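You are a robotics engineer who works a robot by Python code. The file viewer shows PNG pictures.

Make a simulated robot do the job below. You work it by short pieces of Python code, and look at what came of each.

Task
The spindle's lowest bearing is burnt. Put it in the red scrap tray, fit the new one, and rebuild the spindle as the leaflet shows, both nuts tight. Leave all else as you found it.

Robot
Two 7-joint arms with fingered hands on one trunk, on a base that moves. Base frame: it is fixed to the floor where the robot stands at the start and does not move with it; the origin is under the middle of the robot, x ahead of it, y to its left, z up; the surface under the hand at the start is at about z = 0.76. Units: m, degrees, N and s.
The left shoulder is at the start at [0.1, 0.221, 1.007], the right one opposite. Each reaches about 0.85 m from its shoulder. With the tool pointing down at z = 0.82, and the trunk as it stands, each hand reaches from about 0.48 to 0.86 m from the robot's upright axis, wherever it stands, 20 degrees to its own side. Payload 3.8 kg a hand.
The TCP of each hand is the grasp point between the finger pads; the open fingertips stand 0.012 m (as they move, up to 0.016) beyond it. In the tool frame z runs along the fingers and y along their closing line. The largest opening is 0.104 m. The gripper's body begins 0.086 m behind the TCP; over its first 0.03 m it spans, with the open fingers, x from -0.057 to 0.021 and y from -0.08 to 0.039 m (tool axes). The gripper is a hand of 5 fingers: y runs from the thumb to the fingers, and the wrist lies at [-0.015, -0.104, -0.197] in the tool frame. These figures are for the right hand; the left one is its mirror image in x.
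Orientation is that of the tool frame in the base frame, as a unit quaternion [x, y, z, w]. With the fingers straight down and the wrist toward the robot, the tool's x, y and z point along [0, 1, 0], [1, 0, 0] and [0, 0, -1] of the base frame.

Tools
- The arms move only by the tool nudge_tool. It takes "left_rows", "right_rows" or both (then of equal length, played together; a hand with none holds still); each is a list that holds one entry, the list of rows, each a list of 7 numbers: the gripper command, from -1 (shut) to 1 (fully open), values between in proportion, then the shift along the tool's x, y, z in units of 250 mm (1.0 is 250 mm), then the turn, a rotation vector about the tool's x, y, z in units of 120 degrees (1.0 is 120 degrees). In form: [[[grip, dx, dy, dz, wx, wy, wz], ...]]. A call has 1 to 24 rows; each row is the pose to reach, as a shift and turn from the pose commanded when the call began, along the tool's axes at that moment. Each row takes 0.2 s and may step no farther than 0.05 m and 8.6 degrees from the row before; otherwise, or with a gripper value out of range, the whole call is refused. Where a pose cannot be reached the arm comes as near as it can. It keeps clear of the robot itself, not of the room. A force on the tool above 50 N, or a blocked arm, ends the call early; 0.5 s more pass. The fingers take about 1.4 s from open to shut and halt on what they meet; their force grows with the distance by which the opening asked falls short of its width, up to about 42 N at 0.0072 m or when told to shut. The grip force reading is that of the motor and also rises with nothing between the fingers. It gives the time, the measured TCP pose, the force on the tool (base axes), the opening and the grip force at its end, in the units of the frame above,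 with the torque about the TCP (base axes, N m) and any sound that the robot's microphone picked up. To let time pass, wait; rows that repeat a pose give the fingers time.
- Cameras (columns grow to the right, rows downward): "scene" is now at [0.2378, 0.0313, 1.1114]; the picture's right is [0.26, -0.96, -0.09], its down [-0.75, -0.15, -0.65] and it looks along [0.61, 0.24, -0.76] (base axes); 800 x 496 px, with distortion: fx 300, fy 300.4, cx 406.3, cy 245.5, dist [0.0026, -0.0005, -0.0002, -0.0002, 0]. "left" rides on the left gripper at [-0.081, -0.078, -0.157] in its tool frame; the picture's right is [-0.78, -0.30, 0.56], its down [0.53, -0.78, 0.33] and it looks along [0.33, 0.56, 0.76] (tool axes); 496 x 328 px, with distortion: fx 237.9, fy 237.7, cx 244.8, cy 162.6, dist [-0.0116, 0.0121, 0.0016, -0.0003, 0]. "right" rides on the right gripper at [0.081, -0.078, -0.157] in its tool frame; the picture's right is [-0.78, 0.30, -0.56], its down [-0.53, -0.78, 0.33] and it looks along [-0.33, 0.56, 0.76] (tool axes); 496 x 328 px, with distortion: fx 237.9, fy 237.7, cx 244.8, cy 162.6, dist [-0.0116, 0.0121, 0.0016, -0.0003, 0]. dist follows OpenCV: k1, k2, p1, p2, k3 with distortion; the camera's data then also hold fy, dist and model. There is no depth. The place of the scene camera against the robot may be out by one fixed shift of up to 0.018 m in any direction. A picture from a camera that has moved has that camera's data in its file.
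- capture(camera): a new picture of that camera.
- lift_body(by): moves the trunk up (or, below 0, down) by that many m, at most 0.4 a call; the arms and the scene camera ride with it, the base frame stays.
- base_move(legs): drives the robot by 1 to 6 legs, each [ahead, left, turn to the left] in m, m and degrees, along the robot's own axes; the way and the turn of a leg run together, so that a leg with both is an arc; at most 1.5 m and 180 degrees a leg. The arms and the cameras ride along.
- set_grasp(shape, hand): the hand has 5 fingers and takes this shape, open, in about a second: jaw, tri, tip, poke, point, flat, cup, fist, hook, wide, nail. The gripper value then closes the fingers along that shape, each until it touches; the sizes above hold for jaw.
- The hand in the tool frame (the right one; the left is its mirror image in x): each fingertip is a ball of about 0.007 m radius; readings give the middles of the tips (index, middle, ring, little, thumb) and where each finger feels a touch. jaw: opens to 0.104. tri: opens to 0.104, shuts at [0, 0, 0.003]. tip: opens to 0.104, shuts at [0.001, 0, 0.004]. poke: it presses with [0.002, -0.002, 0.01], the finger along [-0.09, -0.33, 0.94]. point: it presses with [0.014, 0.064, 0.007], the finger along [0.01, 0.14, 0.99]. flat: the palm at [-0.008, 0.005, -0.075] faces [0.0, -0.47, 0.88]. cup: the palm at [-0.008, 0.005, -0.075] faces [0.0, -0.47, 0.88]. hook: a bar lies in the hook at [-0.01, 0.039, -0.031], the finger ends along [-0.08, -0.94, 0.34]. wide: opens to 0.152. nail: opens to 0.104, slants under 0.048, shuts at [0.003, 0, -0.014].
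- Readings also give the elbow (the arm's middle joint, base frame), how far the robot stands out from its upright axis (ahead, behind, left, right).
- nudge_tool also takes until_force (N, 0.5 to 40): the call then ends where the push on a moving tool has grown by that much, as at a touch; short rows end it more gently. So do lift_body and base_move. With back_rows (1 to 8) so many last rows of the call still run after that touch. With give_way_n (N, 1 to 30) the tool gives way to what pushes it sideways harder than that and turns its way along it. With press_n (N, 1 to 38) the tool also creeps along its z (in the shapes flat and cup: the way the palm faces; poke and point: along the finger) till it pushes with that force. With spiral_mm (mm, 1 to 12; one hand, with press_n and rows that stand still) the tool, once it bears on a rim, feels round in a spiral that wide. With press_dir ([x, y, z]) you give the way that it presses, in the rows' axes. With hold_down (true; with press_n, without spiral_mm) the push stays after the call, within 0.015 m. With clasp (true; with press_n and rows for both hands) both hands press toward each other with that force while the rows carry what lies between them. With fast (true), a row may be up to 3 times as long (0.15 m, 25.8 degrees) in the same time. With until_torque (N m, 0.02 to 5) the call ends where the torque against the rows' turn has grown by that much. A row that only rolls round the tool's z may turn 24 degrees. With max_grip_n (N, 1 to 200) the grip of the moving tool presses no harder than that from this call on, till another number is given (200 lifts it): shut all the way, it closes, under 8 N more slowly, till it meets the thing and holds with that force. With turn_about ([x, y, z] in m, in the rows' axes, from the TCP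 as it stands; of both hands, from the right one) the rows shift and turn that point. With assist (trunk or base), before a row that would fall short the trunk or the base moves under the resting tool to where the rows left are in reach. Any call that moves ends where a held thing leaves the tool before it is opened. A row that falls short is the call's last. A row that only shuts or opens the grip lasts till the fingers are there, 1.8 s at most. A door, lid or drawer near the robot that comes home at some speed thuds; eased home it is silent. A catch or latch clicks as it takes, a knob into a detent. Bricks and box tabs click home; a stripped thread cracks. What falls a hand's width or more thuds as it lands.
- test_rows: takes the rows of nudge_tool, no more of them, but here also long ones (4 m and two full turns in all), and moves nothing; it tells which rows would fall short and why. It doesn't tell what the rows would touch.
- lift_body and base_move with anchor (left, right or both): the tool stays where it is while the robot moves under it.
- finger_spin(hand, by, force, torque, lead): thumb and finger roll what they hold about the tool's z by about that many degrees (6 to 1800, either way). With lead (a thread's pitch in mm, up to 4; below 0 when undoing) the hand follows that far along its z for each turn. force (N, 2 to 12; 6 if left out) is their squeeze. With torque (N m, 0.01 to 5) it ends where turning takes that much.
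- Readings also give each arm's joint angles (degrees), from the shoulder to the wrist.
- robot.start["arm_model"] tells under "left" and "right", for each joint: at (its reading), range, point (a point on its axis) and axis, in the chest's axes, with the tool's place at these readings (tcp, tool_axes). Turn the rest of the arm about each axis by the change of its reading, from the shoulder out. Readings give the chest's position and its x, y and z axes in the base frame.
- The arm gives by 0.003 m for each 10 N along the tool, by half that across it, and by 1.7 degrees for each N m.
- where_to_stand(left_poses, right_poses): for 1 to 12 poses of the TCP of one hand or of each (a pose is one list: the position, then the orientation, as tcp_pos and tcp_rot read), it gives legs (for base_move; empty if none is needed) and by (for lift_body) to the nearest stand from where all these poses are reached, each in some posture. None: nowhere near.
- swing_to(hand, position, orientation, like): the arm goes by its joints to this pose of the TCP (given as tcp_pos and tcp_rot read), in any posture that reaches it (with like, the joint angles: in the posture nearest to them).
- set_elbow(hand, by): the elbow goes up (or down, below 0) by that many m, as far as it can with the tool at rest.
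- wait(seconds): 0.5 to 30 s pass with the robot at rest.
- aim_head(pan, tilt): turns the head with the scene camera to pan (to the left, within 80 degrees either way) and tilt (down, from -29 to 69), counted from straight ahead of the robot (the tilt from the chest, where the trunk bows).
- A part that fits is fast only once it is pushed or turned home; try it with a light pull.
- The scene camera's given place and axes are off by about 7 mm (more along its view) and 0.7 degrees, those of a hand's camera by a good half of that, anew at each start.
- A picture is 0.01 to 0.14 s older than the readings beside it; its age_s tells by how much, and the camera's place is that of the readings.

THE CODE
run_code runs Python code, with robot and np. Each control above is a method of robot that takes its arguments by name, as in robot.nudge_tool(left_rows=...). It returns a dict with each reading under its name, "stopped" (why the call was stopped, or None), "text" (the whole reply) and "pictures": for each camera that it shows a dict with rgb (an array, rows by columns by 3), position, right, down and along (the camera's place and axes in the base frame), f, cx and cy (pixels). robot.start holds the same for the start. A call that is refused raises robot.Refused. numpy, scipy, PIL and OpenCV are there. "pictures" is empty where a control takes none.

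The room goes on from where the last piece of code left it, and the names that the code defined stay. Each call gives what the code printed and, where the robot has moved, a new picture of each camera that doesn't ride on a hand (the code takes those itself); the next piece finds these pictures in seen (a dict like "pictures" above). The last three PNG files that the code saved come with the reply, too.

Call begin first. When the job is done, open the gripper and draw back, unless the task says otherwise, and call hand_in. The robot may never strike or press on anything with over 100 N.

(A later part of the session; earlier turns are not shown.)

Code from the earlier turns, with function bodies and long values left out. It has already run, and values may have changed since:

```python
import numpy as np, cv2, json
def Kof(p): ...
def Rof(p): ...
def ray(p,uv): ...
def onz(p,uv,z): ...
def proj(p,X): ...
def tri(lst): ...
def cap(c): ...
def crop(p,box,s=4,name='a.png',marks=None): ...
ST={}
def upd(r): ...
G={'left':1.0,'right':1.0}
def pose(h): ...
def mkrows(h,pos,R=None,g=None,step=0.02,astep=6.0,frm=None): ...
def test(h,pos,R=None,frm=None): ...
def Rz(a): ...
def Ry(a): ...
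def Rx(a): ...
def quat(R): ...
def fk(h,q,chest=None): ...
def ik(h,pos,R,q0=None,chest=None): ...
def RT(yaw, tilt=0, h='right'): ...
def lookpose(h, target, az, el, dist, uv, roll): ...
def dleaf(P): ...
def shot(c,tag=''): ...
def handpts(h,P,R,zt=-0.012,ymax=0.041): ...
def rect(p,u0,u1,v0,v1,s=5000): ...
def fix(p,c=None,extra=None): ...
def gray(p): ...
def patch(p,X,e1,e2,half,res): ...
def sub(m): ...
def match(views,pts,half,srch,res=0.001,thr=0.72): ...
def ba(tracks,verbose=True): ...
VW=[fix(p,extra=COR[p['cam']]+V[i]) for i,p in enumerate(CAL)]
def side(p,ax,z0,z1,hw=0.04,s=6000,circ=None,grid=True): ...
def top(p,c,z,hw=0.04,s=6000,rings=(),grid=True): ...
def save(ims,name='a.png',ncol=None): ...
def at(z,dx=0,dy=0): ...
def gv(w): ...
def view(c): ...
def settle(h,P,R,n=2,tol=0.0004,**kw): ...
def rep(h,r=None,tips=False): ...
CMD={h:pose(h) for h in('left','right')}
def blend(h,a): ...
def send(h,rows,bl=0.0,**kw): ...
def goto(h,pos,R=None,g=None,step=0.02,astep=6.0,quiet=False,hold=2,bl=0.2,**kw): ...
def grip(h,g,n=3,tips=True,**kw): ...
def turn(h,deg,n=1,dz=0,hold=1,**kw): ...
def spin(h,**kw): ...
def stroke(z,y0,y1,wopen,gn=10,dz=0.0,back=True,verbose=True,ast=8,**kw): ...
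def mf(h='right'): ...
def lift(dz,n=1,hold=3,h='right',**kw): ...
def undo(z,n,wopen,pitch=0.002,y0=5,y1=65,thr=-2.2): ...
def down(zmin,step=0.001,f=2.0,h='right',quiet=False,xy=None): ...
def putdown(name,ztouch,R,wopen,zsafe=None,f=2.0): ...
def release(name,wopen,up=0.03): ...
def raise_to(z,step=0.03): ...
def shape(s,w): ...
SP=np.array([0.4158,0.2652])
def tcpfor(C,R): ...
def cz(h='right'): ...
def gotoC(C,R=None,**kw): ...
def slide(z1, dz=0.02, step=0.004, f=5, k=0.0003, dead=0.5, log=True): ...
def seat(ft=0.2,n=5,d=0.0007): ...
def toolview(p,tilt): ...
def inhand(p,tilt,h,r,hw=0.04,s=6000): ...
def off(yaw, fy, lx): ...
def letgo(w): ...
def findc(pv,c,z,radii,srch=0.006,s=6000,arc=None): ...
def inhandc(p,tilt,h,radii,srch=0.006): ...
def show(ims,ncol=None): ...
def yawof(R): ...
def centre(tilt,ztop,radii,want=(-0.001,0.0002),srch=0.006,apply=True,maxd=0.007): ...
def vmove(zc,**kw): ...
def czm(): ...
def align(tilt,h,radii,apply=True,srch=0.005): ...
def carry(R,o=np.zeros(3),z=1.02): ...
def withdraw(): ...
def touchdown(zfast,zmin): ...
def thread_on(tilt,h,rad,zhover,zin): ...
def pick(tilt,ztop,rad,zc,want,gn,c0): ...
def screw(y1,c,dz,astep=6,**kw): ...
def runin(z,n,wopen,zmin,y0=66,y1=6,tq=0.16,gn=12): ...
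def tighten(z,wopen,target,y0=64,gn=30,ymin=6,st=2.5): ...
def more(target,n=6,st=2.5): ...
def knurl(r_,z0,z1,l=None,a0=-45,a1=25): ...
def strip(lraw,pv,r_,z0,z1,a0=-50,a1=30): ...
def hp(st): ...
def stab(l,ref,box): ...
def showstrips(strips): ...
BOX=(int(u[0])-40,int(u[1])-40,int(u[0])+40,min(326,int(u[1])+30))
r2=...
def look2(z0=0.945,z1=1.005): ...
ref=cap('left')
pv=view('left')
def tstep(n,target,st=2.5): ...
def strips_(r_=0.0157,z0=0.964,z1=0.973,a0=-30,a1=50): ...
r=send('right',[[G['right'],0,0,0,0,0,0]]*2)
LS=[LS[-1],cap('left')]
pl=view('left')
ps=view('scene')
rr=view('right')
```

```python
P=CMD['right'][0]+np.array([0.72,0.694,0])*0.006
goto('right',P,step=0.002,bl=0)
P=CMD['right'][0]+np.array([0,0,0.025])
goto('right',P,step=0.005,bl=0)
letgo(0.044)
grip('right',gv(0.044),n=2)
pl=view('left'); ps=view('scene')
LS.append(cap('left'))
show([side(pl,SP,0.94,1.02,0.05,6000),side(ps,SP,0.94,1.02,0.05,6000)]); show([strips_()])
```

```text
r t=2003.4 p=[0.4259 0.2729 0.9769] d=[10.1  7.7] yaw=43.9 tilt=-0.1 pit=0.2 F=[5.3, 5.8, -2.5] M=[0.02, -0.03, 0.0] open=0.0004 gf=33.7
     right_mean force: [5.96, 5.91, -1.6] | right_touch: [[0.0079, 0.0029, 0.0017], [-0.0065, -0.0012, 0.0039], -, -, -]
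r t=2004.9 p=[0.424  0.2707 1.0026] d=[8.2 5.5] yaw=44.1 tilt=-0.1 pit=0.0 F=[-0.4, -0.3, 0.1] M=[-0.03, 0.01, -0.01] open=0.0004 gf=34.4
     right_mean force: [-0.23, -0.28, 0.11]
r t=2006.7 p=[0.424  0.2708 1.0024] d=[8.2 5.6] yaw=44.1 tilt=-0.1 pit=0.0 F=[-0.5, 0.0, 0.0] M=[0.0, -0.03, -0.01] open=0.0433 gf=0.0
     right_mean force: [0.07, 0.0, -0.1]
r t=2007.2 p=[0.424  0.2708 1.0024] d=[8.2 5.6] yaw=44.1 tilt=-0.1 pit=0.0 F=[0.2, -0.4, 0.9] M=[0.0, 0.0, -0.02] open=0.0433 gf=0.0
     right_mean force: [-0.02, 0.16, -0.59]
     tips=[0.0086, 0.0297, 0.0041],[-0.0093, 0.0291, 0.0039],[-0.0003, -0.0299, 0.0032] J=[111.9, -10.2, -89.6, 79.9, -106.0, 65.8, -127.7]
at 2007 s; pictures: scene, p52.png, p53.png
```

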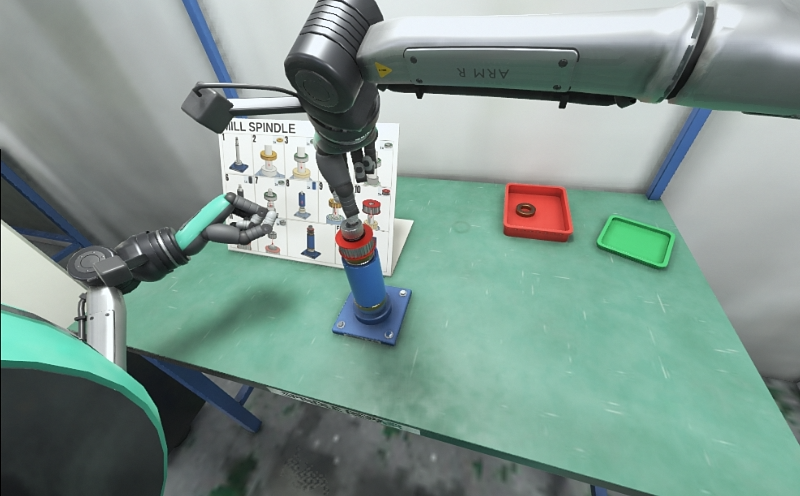

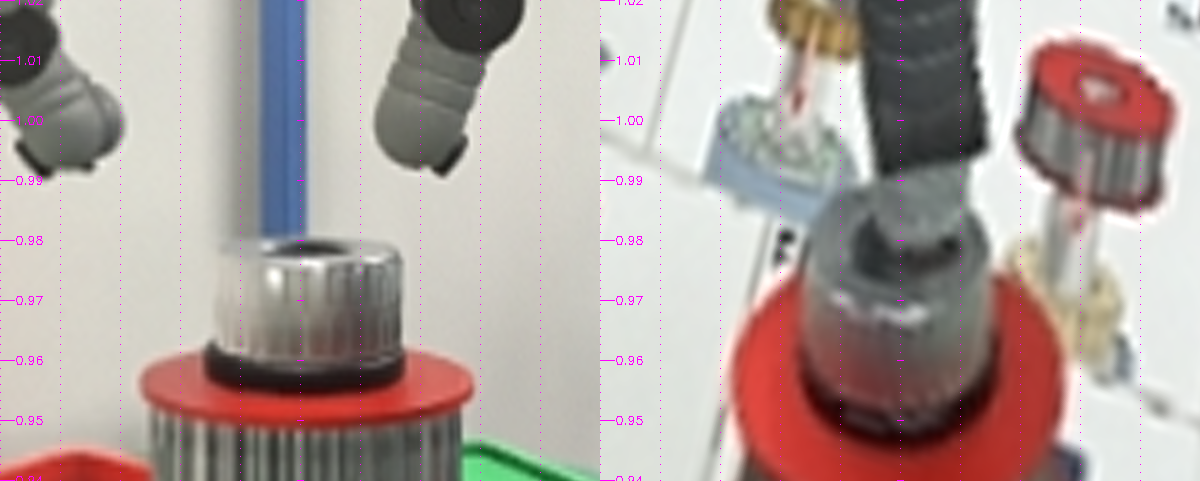

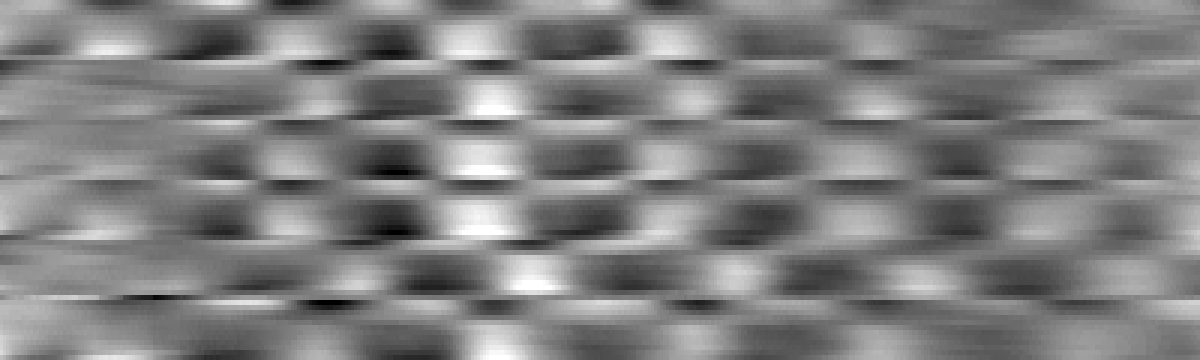

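```python
goto('right',at(1.0),RT(44,0),quiet=True,bl=0.3)
goto('right',at(1.0),RT(44,0),quiet=True,bl=0.3)
r=goto('right',at(0.9735),RT(44,0),step=0.003,until_force=3,bl=0.3)
if not r['stopped']:
    goto('right',at(0.9735),RT(44,0),quiet=True,bl=0.3)
    LS=[LS[0],cap('left')]
    grip('right',-1,max_grip_n=24,n=4)
    LS.append(cap('left'))
    r=turn('right',16,n=8,hold=0,until_torque=0.40); rep('right',r,True)
    LS.append(cap('left'))
    r=send('right',[[G['right'],0,0,0,0,0,0]]*2); rep('right',r,True)
    LS.append(cap('left'))
    show([strips_()])
look2()
```

```text
r t=2011.3 p=[0.4144 0.2642 0.9746] d=[-1.4 -1. ] yaw=44.1 tilt=0.1 pit=-0.3 F=[0.8, 0.2, 0.2] M=[-0.01, 0.05, -0.02] open=0.0433 gf=0.0
     right_mean force: [0.44, 0.14, -0.07]
r t=2014.2 p=[0.4156 0.2635 0.9734] d=[-0.2 -1.7] yaw=44.0 tilt=0.0 pit=0.1 F=[2.0, -0.6, 0.0] M=[0.03, -0.02, -0.05] open=0.0213 gf=16.9
     right_mean force: [0.87, 0.13, 0.23] | right_touch: [[0.0081, 0.0152, 0.0038], [-0.0054, 0.0137, 0.0034], -, -, [0.0008, -0.0141, 0.0028]]
     tips=[0.0091, 0.0189, 0.0041],[-0.0083, 0.016, 0.0031],[0.0006, -0.0189, 0.003] J=[110.1, -8.2, -92.4, 84.9, -109.3, 64.0, -123.5]
r t=2016.4 p=[0.4157 0.2634 0.974 ] d=[-0.1 -1.8] yaw=29.1 tilt=0.1 pit=0.4 F=[1.7, 2.1, 0.2] M=[0.1, -0.06, 0.4] open=0.0191 gf=24.3
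     right_touch: [[0.0078, 0.0151, 0.0036], [-0.0072, 0.0132, 0.0043], -, -, [-0.003, -0.0143, 0.0021]]
     tips=[0.01, 0.0185, 0.0043],[-0.0098, 0.0171, 0.0033],[-0.0051, -0.018, 0.002] J=[112.5, -12.0, -93.6, 83.9, -112.1, 71.6, -106.4]
r t=2016.8 p=[0.4157 0.2633 0.974 ] d=[-0.1 -1.9] yaw=29.1 tilt=0.1 pit=0.4 F=[1.7, 3.6, -0.6] M=[0.07, -0.01, 0.35] open=0.0191 gf=24.2
     right_mean force: [2.0, 2.43, 0.02] | right_touch: [[0.0079, 0.0152, 0.0042], [-0.0073, 0.0124, 0.0033], -, -, [-0.0019, -0.0142, 0.0025]]
     tips=[0.01, 0.0185, 0.0043],[-0.0098, 0.0171, 0.0033],[-0.0051, -0.018, 0.002] J=[112.5, -12.0, -93.6, 83.9, -112.1, 71.6, -106.5]
at 2017 s; pictures: scene, p54.png, p55.png
```

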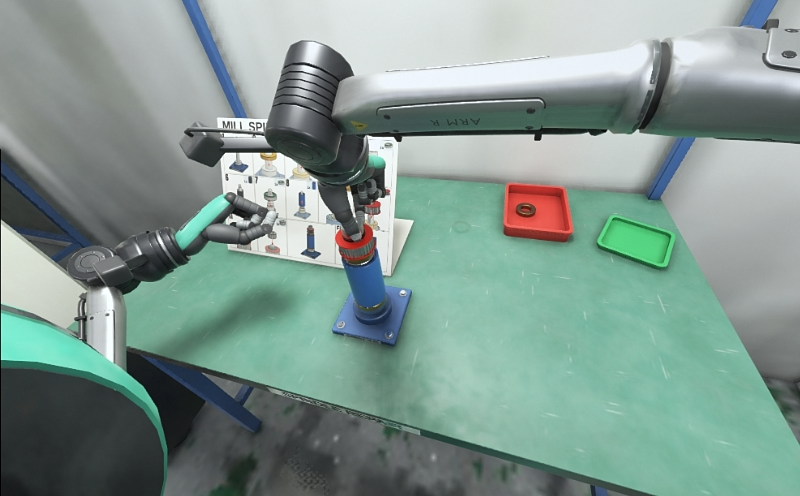

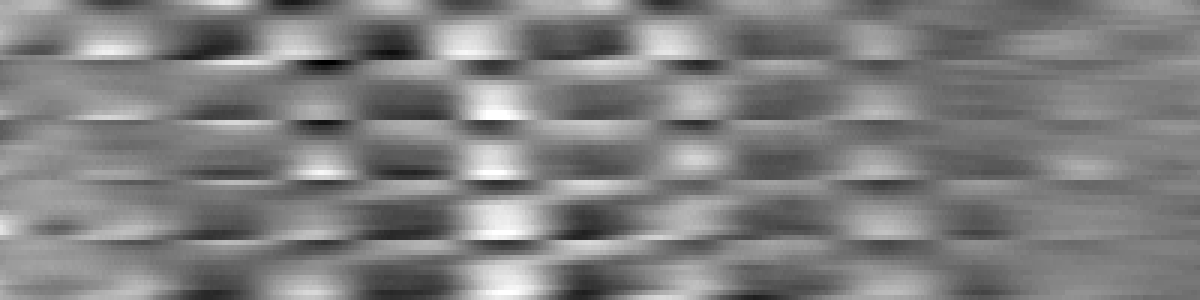

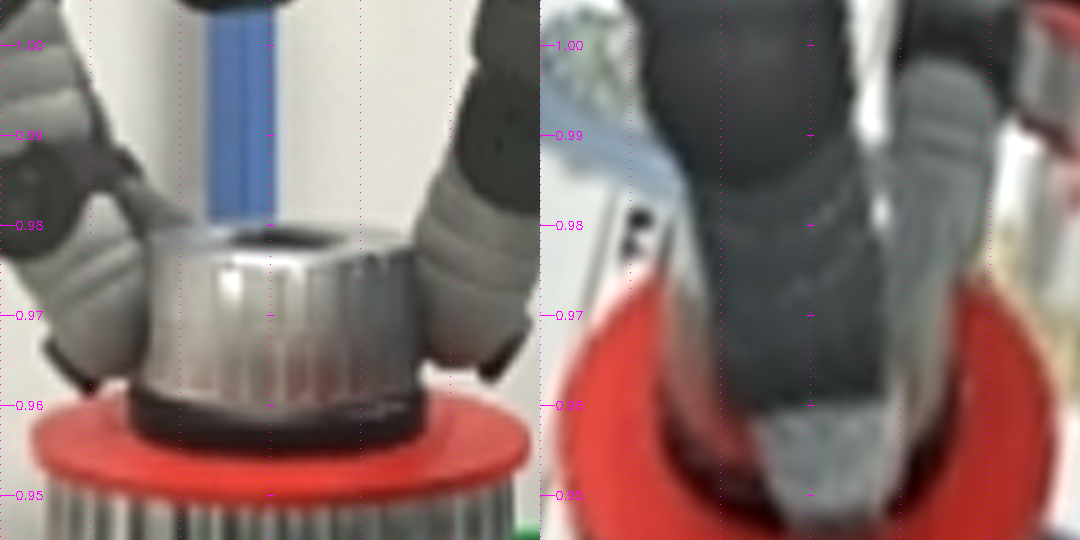

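```python
for k in range(2):
    r=turn('right',2.5,hold=1); rep('right',r,True); LS.append(cap('left'))
    if r['stopped'] or ST['right_moment'][2]>0.45 or ST['right_moment'][2]<0.25: break
r=turn('right',-10,n=3,hold=0); rep('right',r); LS.append(cap('left'))
letgo(0.046); LS.append(cap('left'))
show([strips_()])
```

```text
r t=2017.6 p=[0.4152 0.2639 0.9739] d=[-0.6 -1.3] yaw=26.2 tilt=0.2 pit=0.3 F=[2.0, 3.2, 2.4] M=[0.01, -0.02, 0.39] open=0.0185 gf=23.8
     right_touch: [[0.0081, 0.0154, 0.0041], [-0.0087, 0.0127, 0.0026], -, -, [0.0025, -0.0142, 0.0034]]
     tips=[0.01, 0.0185, 0.0043],[-0.0098, 0.0171, 0.0037],[0.0008, -0.0188, 0.0026] J=[112.8, -13.0, -93.8, 83.1, -112.1, 73.2, -103.8]
r t=2018.1 p=[0.4129 0.2642 0.9735] d=[-2.9 -1. ] yaw=23.8 tilt=0.1 pit=0.2 F=[1.4, 3.4, 0.8] M=[0.05, -0.03, 0.42] open=0.0186 gf=24.6
     right_touch: [[0.007, 0.015, 0.004], [-0.008, 0.0141, 0.0035], -, -, [0.0031, -0.0135, 0.004]]
     tips=[0.01, 0.0185, 0.0043],[-0.0104, 0.0183, 0.0041],[0.0008, -0.0188, 0.0026] J=[113.1, -13.8, -93.8, 82.6, -112.2, 74.5, -101.7]
r t=2019.2 p=[0.4156 0.2634 0.9727] d=[-0.2 -1.8] yaw=33.5 tilt=0.2 pit=0.3 F=[0.5, 3.9, -0.2] M=[0.04, -0.06, 0.16] open=0.0193 gf=23.7
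     right_touch: [[0.007, 0.0139, 0.0043], [-0.0066, 0.0123, 0.0037], -, -, [0.005, -0.0139, 0.0034]]
r t=2020.9 p=[0.4157 0.2629 0.9727] d=[-0.1 -2.3] yaw=33.0 tilt=0.2 pit=0.4 F=[0.0, 0.8, -0.6] M=[-0.03, -0.01, -0.04] open=0.0456 gf=0.0
     right_mean force: [0.02, 0.94, -0.23]
at 2021 s; pictures: scene, p56.png
```

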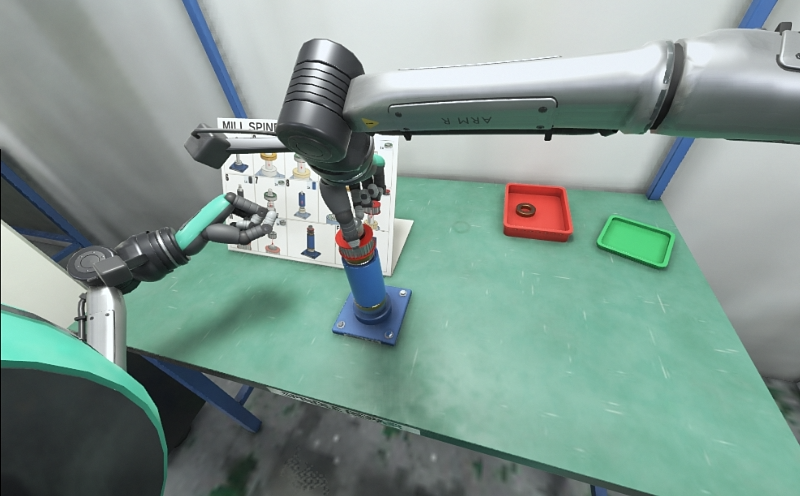

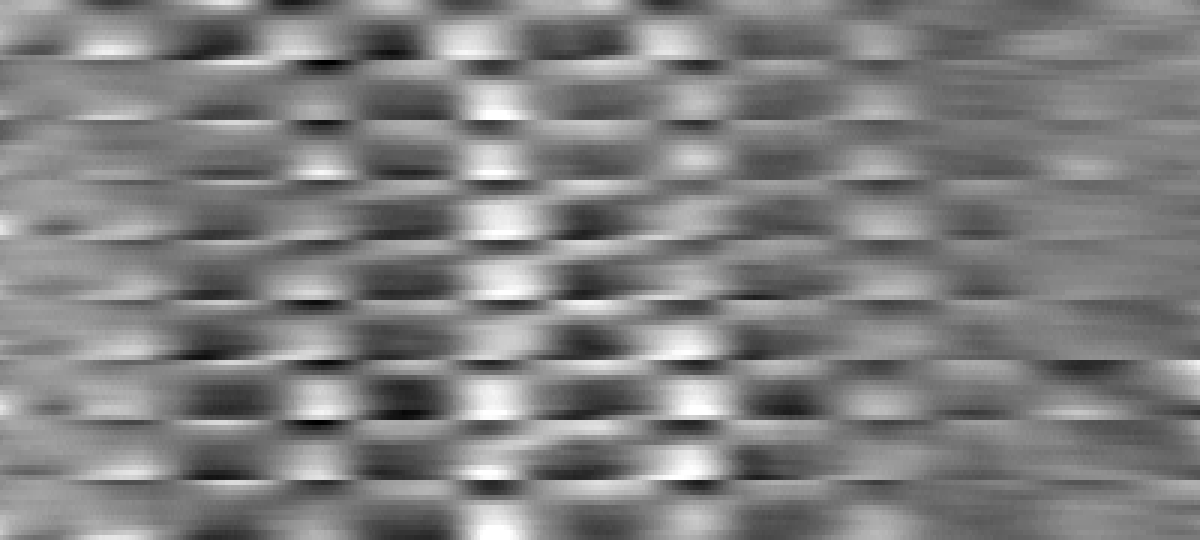

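```python
goto('right',at(1.03),step=0.008,bl=0)
goto('right',np.array([0.48,0.08,1.06]),RT(25,0),g=gv(0.06),step=0.025)
pl=view('left'); ps=view('scene')
v0=VW[10]; print(type(v0), v0.keys() if isinstance(v0,dict) else len(v0))
try:
    a=side(v0,SP,0.75,1.0,0.06,3500); b=side(pl,SP,0.75,1.0,0.06,3500); c_=side(ps,SP,0.75,1.0,0.06,3500)
    show([a,b,c_])
except Exception as e: print(e)
show([pl['rgb']])
```

```text
r t=2023.0 p=[0.416  0.2649 1.03  ] d=[ 0.2 -0.3] yaw=33.0 tilt=0.2 pit=0.4 F=[-0.3, -0.4, 0.7] M=[0.0, 0.01, -0.04] open=0.0456 gf=0.1
     right_mean force: [0.26, 0.2, -0.05]
r t=2025.8 p=[0.481 0.08  1.061] d=[  65.2 -185.2] yaw=25.1 tilt=0.2 pit=-0.1 F=[-0.4, 0.0, 0.0] M=[0.0, 0.02, 0.01] open=0.0582 gf=0.1
     right_mean force: [0.16, -0.39, 0.09]
<class 'dict'> dict_keys(['position', 'right', 'down', 'along', 'f', 'cx', 'cy', 'fy', 'dist', 'model', 'age_s', 'rgb', 'cam', 'tag', 'tcp', 'g'])
at 2026 s; pictures: scene, p57.png, p58.png
```

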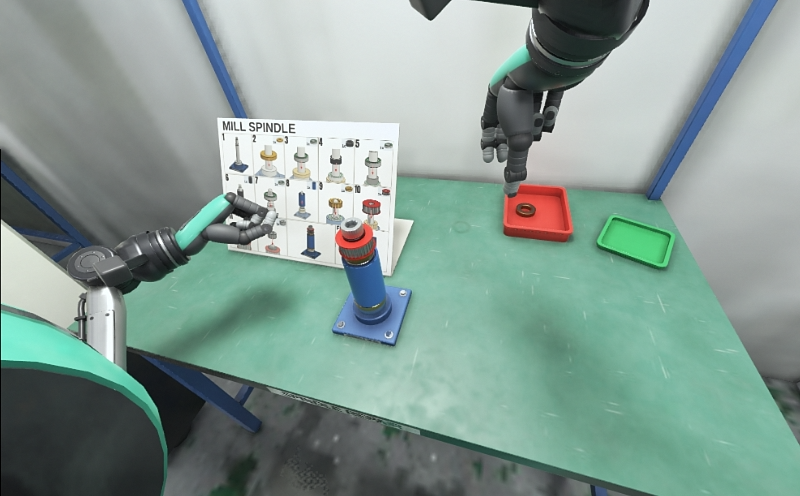

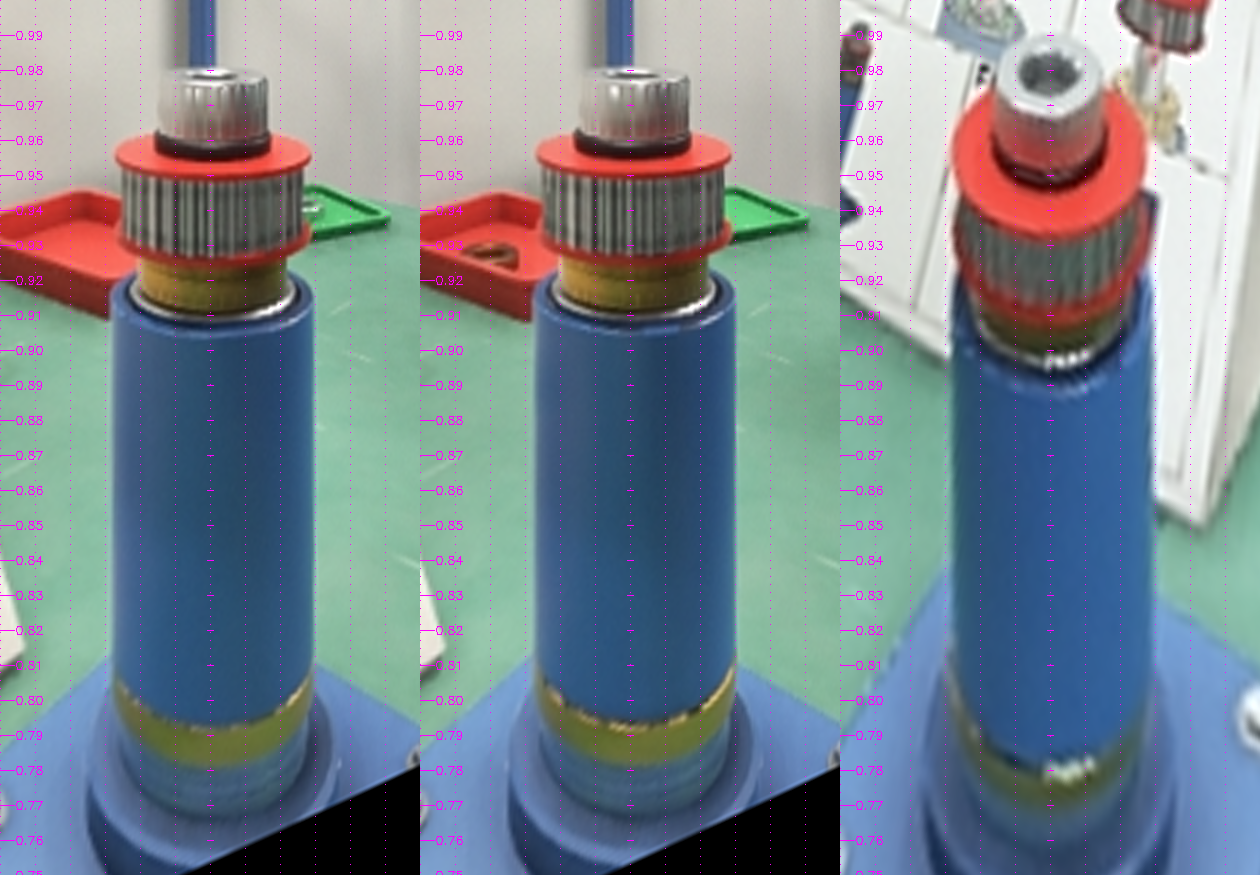

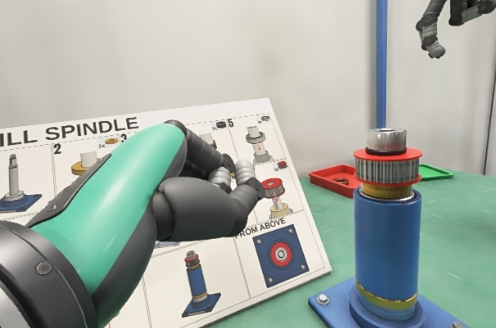

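```python
P,R=CMD['left']
tgt=P+np.array([-0.03,0.07,0.07])
rows=mkrows('left',tgt,R,G['left'],0.02,6,frm=CMD['left'])
print(robot.test_rows(left_rows=[rows])['text'][:400])
r=goto('left',tgt,R,step=0.015,bl=0,until_force=6)
if not r['stopped']:
    r=upd(robot.set_grasp(shape='jaw',hand='left')); G['left']=1.0; print(r['stopped'],ST['left_opening'],ST['left_force'])
r=send('right',[[1,0,0,0,0,0,0]]*2); rep('right',r)
ps=view('scene')
s0=robot.start['pictures']['scene']['rgb']
show([s0,ps['rgb']])
```

```text
every row is in reach
left fingertips at the last pose, as now bent (base frame): [[0.336, 0.51, 1.038], [0.34, 0.521, 1.028], [0.341, 0.536, 1.021], [0.343, 0.548, 1.018], [0.368, 0.476, 1.039]]
l t=2030.5 p=[0.3743 0.4785 1.0064] d=[-41.5 213.3] yaw=4.8 tilt=-30.0 pit=41.6 F=[1.2, -0.3, -0.2] M=[-0.02, -0.02, 0.01] open=0.0 gf=0.0
     left_mean force: [-0.24, 0.11, 0.56]
None 0.0931 [-0.1, -0.5, -0.7]
r t=2037.0 p=[0.4812 0.0799 1.0607] d=[  65.4 -185.3] yaw=25.1 tilt=0.2 pit=-0.1 F=[-0.1, 0.6, 0.1] M=[0.01, 0.04, 0.02] open=0.0973 gf=0.0
     right_mean force: [-0.02, -0.02, 0.02]
at 2038 s; pictures: scene, p59.png
```

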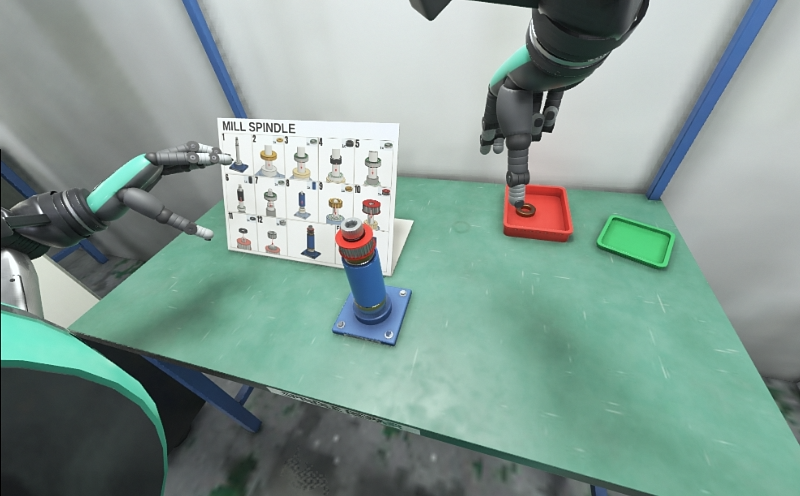

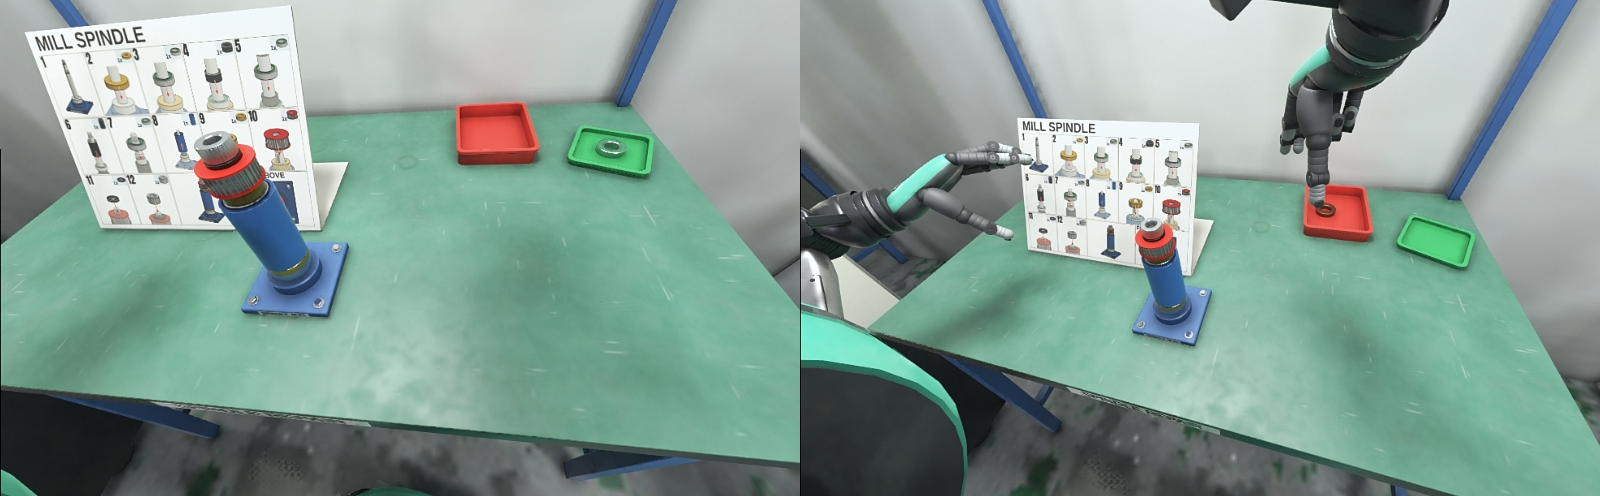

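Request:
hand_in()

```text
Handed in.
```

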